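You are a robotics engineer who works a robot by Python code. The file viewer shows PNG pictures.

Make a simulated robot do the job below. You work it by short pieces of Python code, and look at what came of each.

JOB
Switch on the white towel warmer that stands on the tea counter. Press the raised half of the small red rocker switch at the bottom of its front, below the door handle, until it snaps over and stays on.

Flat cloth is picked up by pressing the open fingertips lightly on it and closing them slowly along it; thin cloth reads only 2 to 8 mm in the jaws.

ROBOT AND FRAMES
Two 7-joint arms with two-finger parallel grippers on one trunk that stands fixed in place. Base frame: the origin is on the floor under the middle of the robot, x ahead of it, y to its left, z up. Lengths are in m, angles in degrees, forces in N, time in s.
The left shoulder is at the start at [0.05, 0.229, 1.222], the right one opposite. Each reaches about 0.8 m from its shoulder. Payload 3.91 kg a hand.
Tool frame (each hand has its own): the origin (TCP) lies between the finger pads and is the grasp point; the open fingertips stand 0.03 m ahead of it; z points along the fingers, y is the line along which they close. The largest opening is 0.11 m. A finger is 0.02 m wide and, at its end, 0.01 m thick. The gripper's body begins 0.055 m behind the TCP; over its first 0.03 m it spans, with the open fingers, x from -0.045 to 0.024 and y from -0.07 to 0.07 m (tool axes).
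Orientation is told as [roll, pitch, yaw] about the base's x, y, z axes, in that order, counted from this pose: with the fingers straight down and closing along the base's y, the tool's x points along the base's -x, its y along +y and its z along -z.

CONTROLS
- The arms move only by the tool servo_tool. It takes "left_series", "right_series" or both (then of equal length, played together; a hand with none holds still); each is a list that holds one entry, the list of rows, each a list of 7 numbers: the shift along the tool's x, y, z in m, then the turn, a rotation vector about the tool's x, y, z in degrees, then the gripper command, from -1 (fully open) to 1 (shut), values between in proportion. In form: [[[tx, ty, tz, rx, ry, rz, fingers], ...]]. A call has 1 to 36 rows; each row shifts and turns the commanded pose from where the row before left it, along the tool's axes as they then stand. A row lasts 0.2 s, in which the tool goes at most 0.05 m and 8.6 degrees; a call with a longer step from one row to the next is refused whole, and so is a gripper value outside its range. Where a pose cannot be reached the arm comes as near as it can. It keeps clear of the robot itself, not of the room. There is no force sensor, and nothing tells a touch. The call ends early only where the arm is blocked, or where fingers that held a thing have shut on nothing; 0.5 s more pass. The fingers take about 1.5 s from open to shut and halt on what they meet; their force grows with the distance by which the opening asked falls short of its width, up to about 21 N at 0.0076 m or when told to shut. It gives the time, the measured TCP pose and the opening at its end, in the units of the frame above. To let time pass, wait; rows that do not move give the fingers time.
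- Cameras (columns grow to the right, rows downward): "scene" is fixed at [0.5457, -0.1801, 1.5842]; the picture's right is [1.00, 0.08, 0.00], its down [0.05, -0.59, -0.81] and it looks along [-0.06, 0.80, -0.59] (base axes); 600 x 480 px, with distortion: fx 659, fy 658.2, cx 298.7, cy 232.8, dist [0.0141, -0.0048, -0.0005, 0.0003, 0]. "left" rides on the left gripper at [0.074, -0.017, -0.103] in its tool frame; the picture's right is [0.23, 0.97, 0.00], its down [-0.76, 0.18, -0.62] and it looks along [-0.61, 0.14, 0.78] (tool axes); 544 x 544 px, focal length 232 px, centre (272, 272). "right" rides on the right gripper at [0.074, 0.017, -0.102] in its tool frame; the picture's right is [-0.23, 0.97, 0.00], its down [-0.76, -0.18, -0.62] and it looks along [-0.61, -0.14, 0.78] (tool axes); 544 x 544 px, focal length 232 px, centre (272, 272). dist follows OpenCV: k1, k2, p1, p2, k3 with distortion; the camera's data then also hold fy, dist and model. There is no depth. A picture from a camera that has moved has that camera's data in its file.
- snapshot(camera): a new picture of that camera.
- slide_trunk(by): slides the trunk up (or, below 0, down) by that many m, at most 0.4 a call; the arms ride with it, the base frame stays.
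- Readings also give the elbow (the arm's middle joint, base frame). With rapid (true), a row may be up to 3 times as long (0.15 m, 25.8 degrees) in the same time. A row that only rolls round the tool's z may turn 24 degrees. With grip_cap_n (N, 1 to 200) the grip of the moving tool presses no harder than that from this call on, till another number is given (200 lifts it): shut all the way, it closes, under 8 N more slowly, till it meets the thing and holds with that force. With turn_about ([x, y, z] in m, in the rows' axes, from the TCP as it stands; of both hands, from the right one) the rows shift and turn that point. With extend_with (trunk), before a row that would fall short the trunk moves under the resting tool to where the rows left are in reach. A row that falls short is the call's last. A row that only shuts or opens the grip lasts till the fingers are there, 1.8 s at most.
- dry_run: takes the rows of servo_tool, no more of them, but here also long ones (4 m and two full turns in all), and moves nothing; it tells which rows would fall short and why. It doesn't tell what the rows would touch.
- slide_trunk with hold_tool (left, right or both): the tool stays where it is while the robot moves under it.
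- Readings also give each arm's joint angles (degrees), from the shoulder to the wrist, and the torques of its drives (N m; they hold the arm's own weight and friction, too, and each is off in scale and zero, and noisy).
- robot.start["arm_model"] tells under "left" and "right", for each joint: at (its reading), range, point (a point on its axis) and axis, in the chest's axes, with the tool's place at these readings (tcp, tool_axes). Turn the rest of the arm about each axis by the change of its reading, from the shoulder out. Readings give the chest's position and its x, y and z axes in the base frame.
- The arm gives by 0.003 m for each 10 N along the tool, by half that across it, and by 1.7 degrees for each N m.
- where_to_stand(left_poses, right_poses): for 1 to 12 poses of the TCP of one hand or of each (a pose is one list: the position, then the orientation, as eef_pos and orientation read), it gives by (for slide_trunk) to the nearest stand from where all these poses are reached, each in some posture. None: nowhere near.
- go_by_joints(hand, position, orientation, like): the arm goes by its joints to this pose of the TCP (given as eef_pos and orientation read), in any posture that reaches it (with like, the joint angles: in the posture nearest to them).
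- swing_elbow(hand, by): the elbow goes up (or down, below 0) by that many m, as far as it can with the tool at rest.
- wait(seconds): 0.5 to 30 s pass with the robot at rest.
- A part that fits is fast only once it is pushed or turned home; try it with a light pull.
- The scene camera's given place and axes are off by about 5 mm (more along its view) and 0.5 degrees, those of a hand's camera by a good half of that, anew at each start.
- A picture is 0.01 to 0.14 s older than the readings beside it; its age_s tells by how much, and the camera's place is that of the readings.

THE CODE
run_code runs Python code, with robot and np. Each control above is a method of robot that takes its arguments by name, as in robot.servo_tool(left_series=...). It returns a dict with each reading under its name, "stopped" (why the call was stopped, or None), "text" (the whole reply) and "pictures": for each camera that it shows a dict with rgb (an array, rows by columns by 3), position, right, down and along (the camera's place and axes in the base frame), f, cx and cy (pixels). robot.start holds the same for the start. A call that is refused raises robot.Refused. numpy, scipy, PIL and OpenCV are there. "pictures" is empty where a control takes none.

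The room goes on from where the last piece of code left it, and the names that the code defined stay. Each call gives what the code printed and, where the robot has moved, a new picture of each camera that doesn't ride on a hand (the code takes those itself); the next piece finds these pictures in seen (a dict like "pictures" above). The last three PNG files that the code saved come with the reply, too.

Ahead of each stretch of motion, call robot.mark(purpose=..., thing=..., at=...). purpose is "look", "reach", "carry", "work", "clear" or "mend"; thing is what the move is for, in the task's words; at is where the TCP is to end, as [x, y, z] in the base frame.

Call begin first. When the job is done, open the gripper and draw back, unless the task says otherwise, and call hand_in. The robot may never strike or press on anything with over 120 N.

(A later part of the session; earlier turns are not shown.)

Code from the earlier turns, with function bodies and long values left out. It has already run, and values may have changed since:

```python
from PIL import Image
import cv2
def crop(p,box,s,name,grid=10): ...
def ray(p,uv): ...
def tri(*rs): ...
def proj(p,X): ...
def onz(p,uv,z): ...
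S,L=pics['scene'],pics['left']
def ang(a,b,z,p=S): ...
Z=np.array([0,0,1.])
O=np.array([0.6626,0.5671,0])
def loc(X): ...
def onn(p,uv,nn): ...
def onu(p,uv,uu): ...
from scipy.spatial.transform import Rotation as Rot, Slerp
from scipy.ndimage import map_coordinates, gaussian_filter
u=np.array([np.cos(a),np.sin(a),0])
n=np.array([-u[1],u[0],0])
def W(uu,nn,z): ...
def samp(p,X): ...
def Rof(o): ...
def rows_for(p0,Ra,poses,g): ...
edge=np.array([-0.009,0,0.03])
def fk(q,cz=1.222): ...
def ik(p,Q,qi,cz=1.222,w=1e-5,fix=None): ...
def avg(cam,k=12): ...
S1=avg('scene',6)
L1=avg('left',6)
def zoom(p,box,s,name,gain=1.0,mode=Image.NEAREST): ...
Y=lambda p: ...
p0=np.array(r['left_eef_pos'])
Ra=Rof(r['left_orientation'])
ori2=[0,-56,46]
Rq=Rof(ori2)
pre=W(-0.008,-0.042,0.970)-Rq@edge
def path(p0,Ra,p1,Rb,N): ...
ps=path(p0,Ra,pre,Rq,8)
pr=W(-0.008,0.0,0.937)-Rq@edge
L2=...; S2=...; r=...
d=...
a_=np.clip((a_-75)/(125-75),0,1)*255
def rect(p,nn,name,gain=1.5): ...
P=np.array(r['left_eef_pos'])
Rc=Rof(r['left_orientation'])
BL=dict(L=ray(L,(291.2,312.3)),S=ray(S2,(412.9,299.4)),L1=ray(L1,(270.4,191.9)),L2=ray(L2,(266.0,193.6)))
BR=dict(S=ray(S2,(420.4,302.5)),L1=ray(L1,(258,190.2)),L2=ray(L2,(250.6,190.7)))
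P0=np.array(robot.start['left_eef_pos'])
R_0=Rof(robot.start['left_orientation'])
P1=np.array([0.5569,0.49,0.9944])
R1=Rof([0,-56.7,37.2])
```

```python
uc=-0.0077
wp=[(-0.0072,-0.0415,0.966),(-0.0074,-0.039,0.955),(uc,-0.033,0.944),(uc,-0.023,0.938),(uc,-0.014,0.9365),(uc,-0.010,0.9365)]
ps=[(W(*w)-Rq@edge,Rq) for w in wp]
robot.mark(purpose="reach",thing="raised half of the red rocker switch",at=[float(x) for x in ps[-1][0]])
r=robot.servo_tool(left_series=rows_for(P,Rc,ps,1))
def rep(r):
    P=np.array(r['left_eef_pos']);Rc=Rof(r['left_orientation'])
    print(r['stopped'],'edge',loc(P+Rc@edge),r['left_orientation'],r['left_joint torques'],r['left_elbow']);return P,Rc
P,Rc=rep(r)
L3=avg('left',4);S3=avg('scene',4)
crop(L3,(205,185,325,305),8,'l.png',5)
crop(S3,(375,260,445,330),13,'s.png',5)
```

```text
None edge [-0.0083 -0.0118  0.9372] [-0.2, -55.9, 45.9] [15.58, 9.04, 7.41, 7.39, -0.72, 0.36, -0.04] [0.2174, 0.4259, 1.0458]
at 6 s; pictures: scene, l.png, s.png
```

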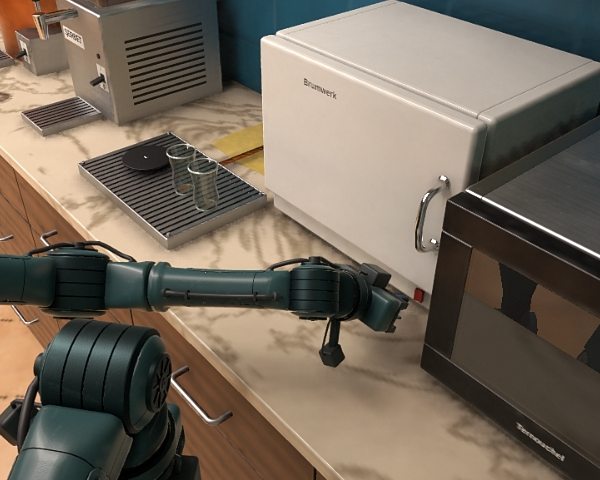

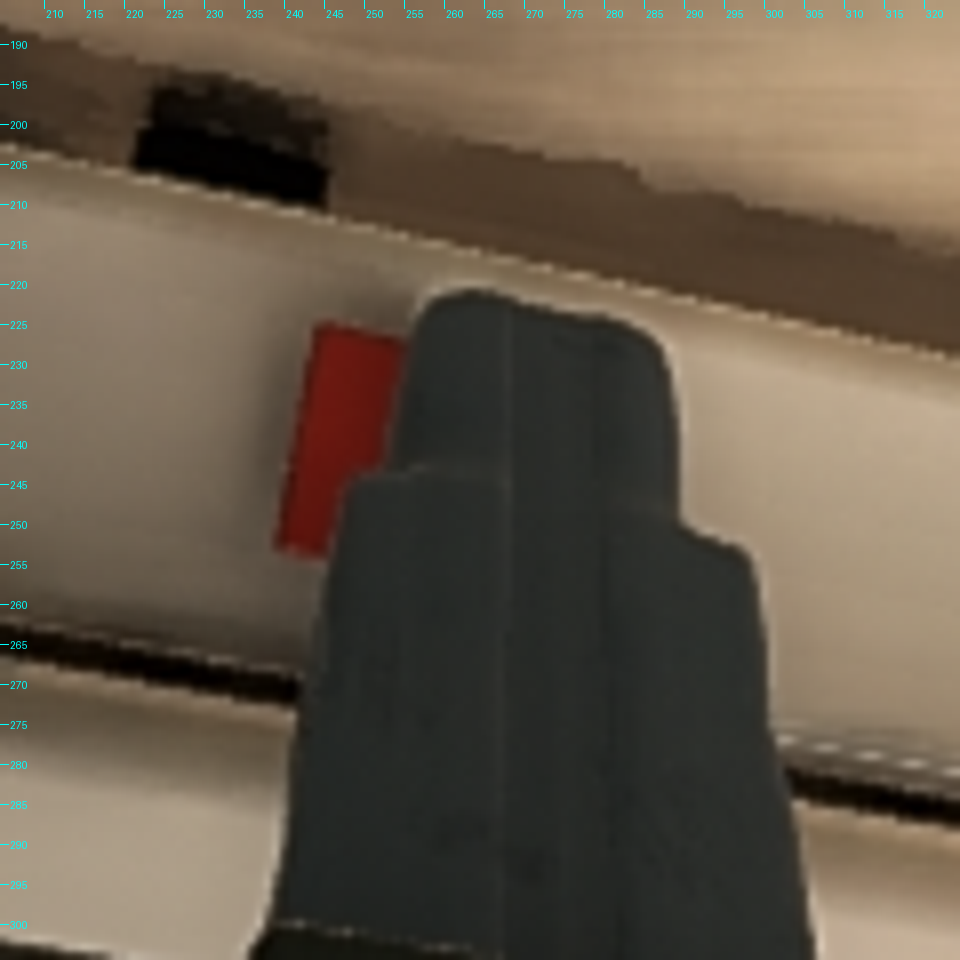

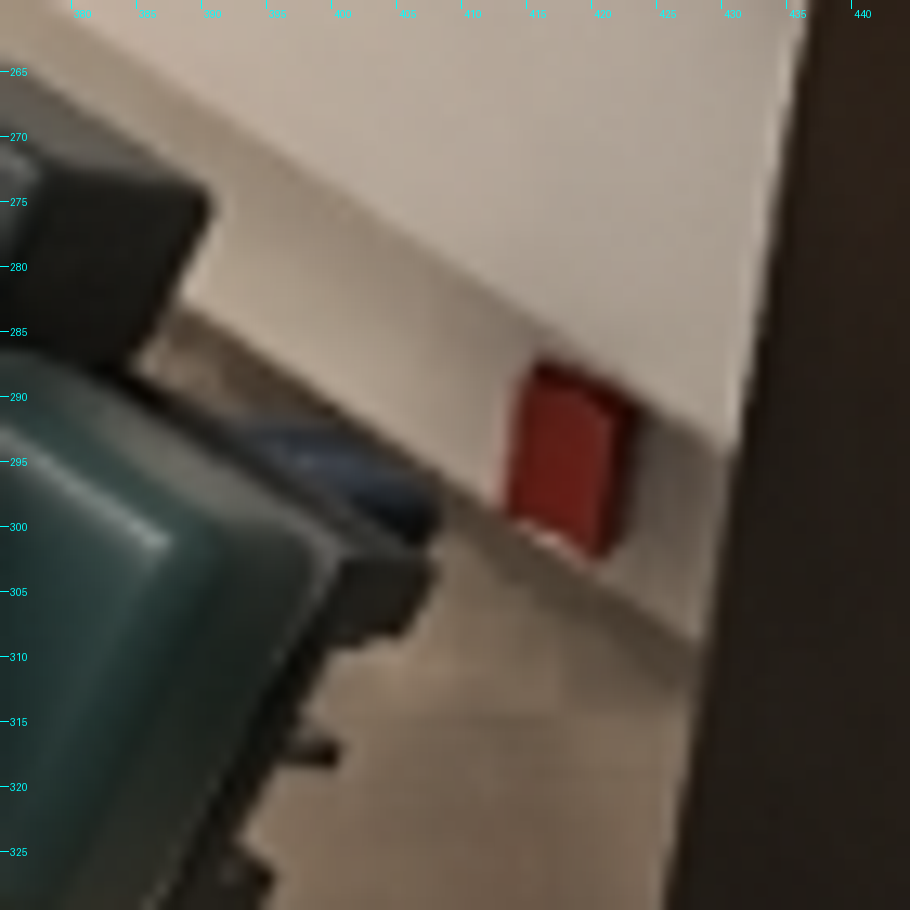

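```python
BR['L3']=ray(L3,(244,224.6))
for ks in [('L2','L3'),('L1','L3'),('L1','L2','L3'),('S','L3')]:
    X,e=tri(*[BR[k] for k in ks]);print('BR',ks,loc(X),e)
for t in [(-0.01,-0.01,0.03),(-0.01,-0.007,0.03),(-0.01,0.007,0.03),(-0.01,0.01,0.03)]: print(t,proj(S3,P+Rc@np.array(t)),proj(L3,P+Rc@np.array(t)))
print(loc(L3['position']))
print(Rc.T@(L3['position']-P))
crop(L3,(0,0,544,544),2,'l.png',50)
```

```text
BR ('L2', 'L3') [0.0115 0.0074 0.9222] [0.0007, 0.0007]
BR ('L1', 'L3') [0.0121 0.0083 0.922 ] [0.0001, 0.0001]
BR ('L1', 'L2', 'L3') [0.0115 0.0058 0.9225] [0.0002, 0.0008, 0.0006]
BR ('S', 'L3') [ 0.011  -0.0025  0.9241] [0.0014, 0.0014]
(-0.01, -0.01, 0.03) [413.1927 295.6172] [255.696  248.5415]
(-0.01, -0.007, 0.03) [411.6319 294.5973] [260.1073 249.3985]
(-0.01, 0.007, 0.03) [404.4266 289.8883] [280.3803 253.3373]
(-0.01, 0.01, 0.03) [402.899 288.89 ] [284.6586 254.1685]
[ 0.0122 -0.1669  0.9414]
[ 0.0746 -0.0185 -0.1009]
at 6 s; pictures: l.png
```

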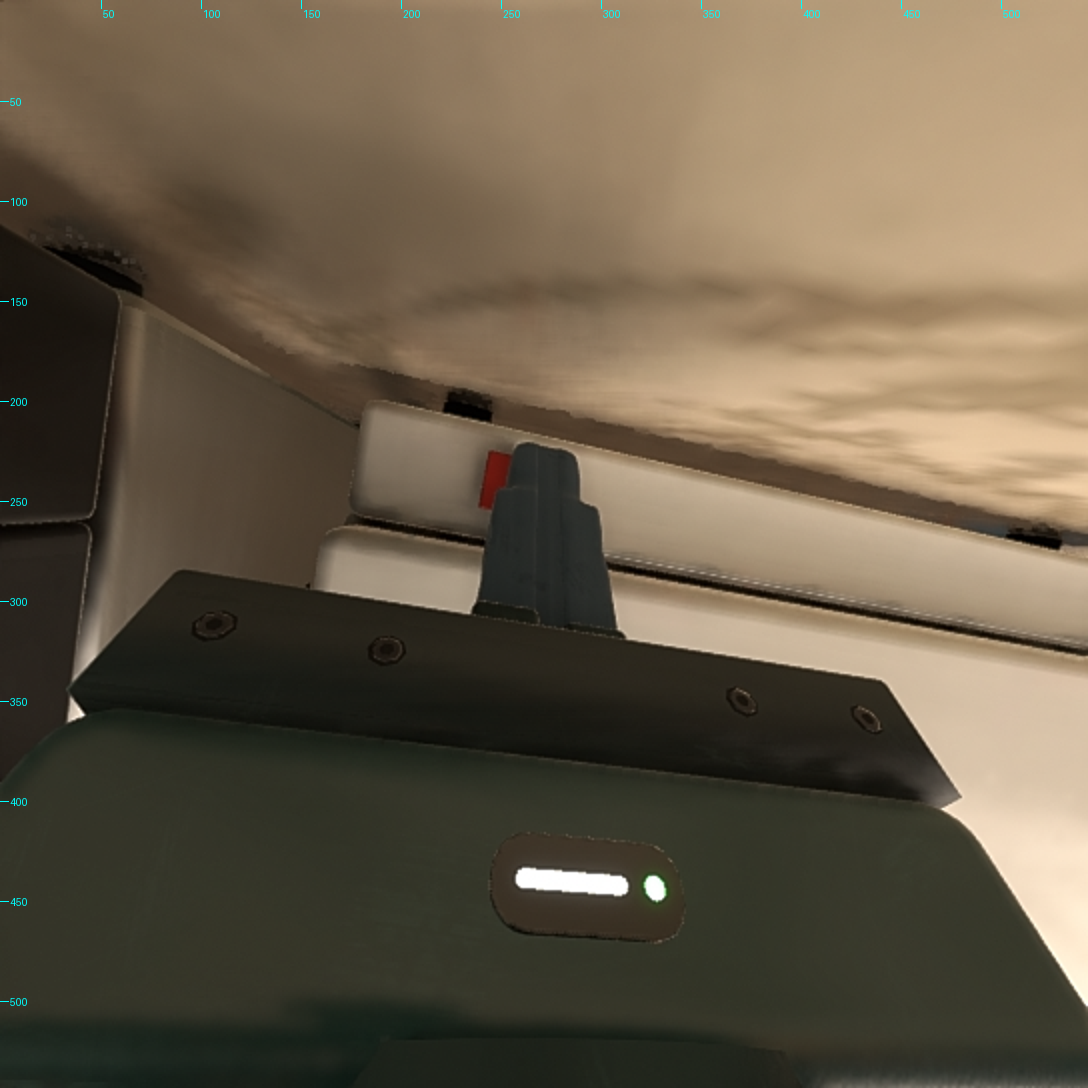

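```python
uc=-0.0063
wp=[(-0.0072,-0.008,0.9365),(uc,-0.003,0.9357),(uc,0.001,0.9355),(uc,0.004,0.9355),(uc,0.0062,0.9355),(uc,0.0078,0.9355)]
ps=[(W(*w)-Rq@edge,Rq) for w in wp]
robot.mark(purpose="work",thing="raised half of the red rocker switch",at=[float(x) for x in ps[-1][0]])
r=robot.servo_tool(left_series=rows_for(P,Rc,ps,1))
P,Rc=rep(r)
L4=avg('left',3);S4=avg('scene',3)
crop(L4,(205,185,325,305),8,'l.png',5)
crop(S4,(375,260,445,330),13,'s.png',5)
```

```text
None edge [-0.0073  0.0066  0.9346] [0.1, -55.6, 46.3] [20.23, 9.96, 7.85, 8.48, -1.26, 1.59, -0.1] [0.2314, 0.4142, 1.0561]
at 8 s; pictures: scene, l.png, s.png
```

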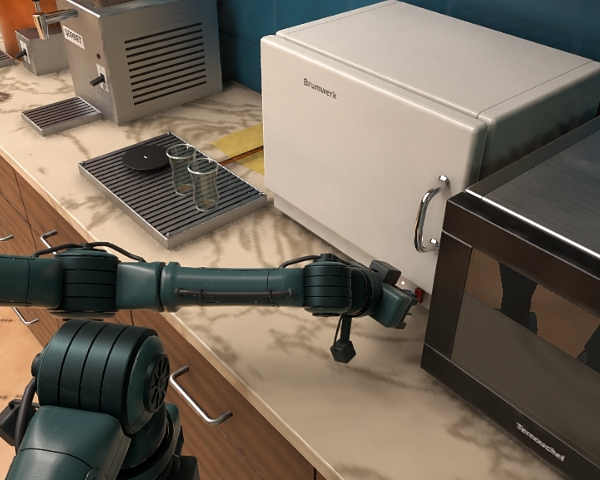

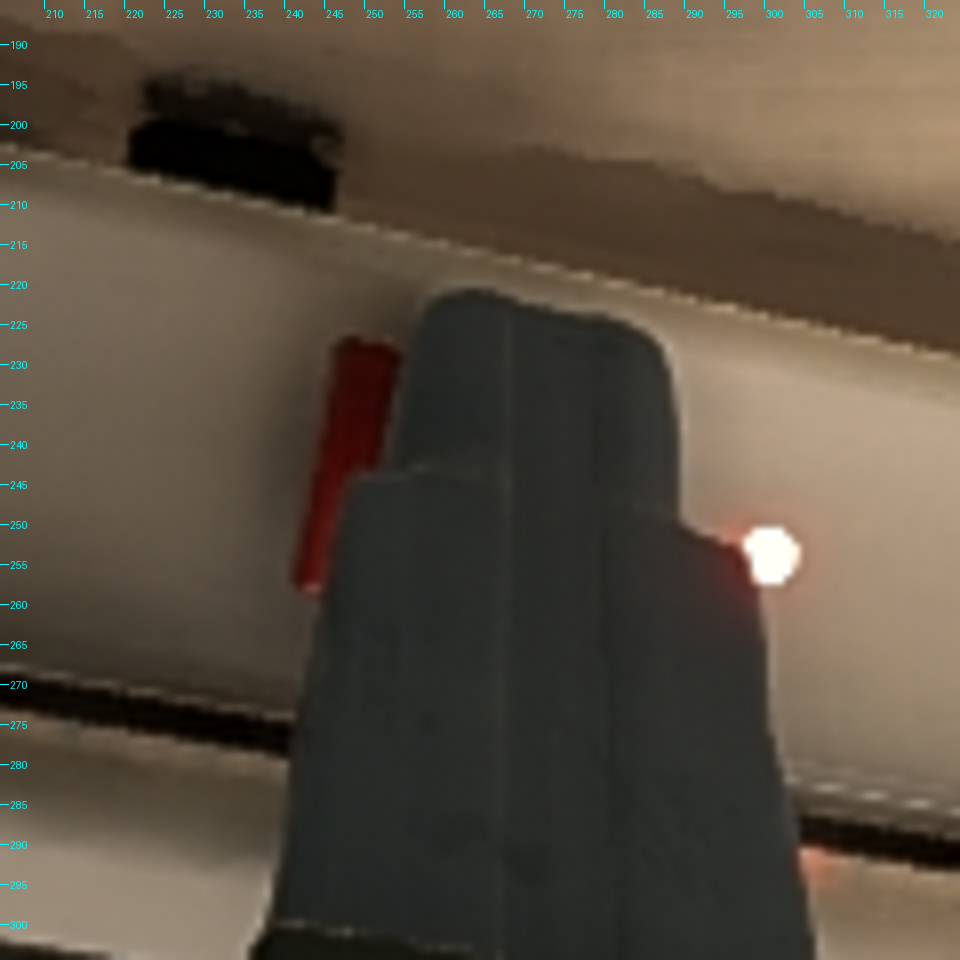

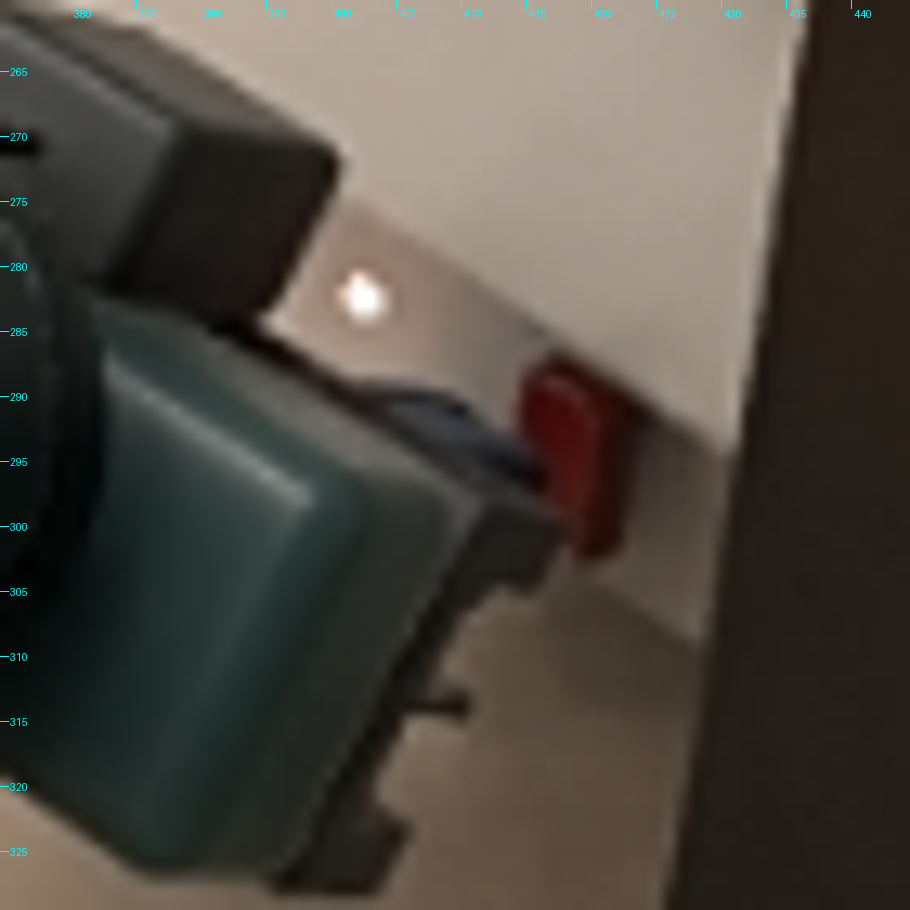

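```python
wp=[(-0.0073,0.001,0.935),(-0.0075,-0.012,0.9355),(-0.009,-0.032,0.939),(-0.014,-0.056,0.951),(-0.022,-0.080,0.970),(-0.031,-0.102,0.991),(-0.039,-0.119,1.010),(-0.045,-0.130,1.023),(-0.048,-0.135,1.029)]
ps=[(W(*w)-Rq@edge,Rq) for w in wp]
rows=rows_for(P,Rc,ps,[1,1,-1,-1,-1,-1,-1,-1,-1])
d=robot.dry_run(left_series=rows);print(d['text'])
if 'short' not in d['text']:
    robot.mark(purpose="clear",thing="red rocker switch of the towel warmer",at=[float(x) for x in ps[-1][0]])
    r=robot.servo_tool(left_series=rows)
    P,Rc=rep(r);print(r['left_gripper_width'])
    L5=avg('left',3);S5=avg('scene',3)
    crop(L5,(0,0,544,544),2,'l.png',50)
    crop(S5,(375,260,445,330),13,'s.png',5)
    rect(S5,-0.003,'c.png',1.3)
    g=lambda p:p['rgb'][20:250,260:490].astype(np.float32).mean(2)
    print('warmer shift px',cv2.phaseCorrelate(g(S),g(S5)))
```

```text
every row is in reach
None edge [-0.0469 -0.1348  1.0293] [-0.5, -56.7, 45.9] [11.54, 10.79, 9.37, 4.78, -0.91, 0.2, -0.08] [0.1324, 0.4919, 1.0712]
0.11
warmer shift px ((-0.012820281171286751, -0.03189330232258669), 0.8624704424871339)
at 10 s; pictures: scene, l.png, s.png, c.png
```

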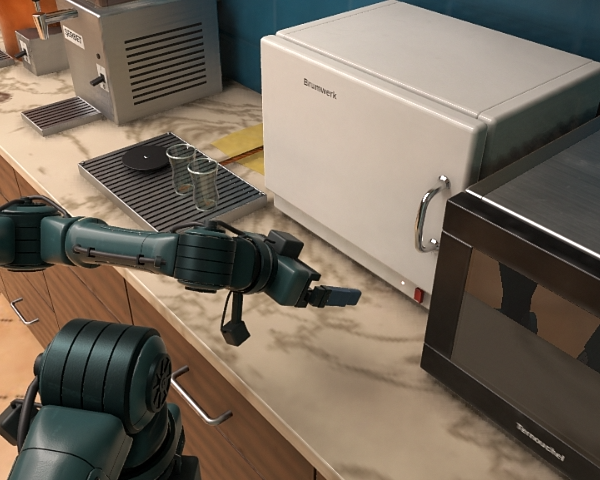

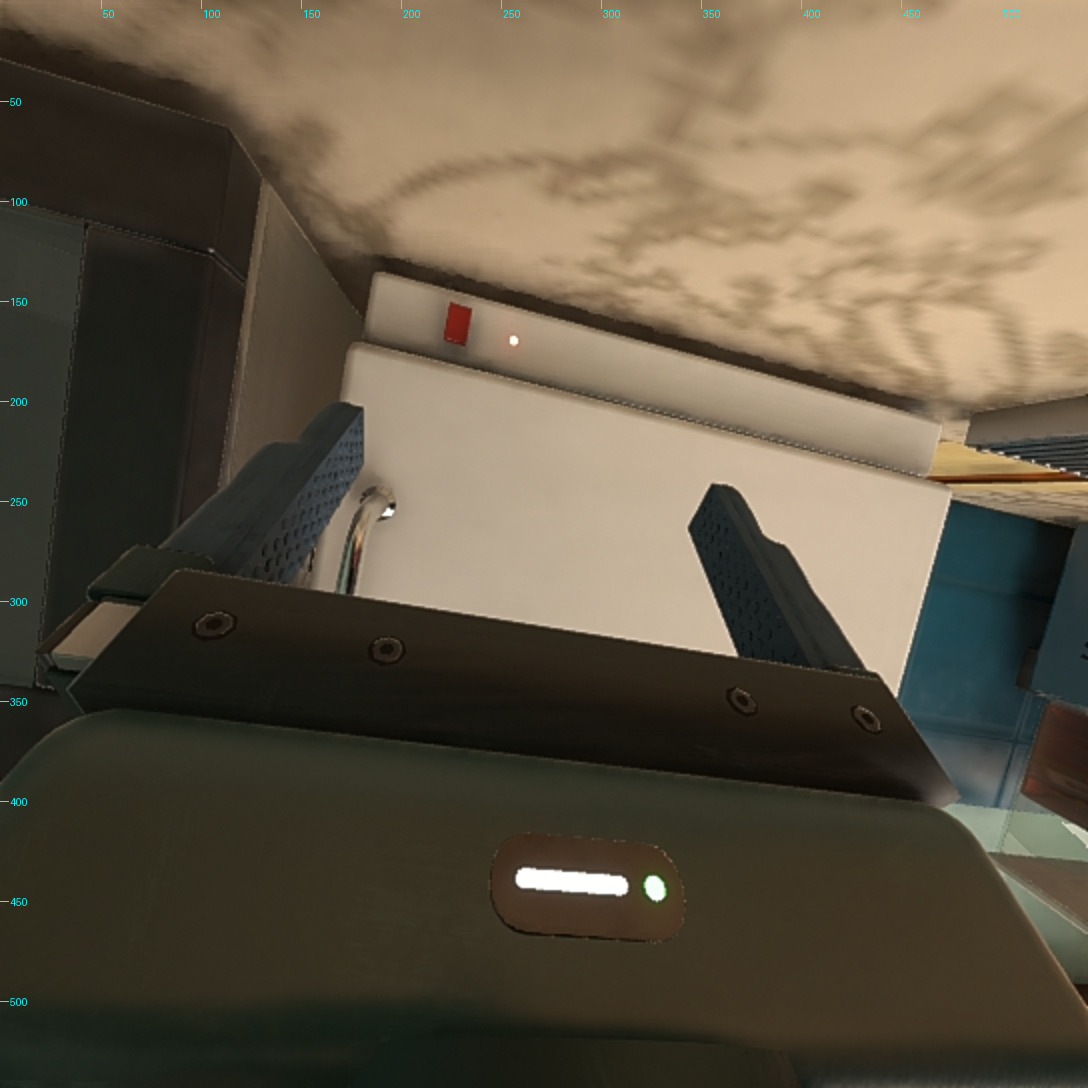

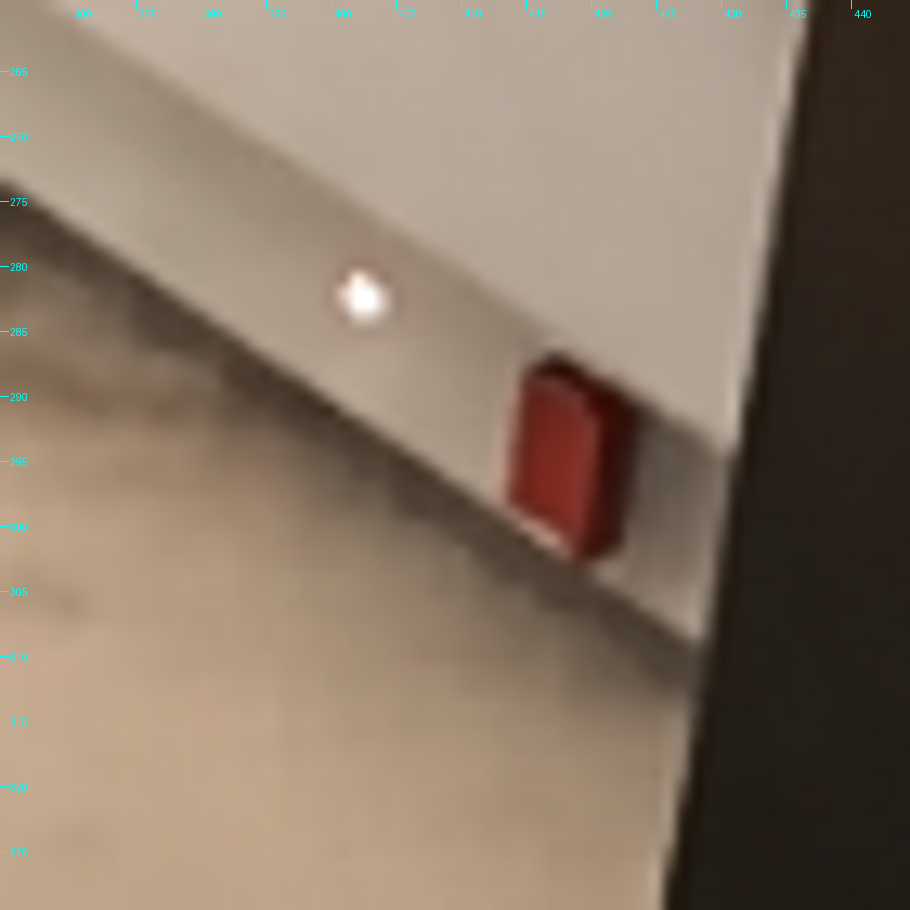

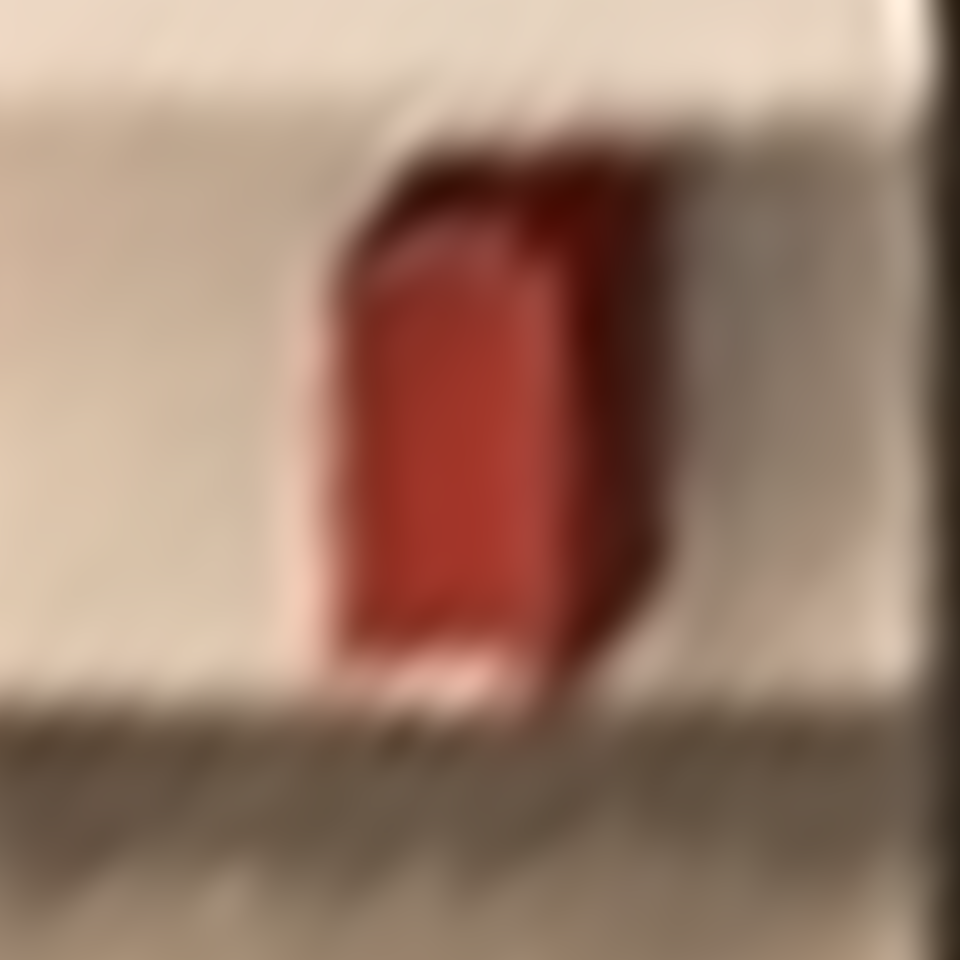

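Request:
hand_in()

```text
Handed in.
```

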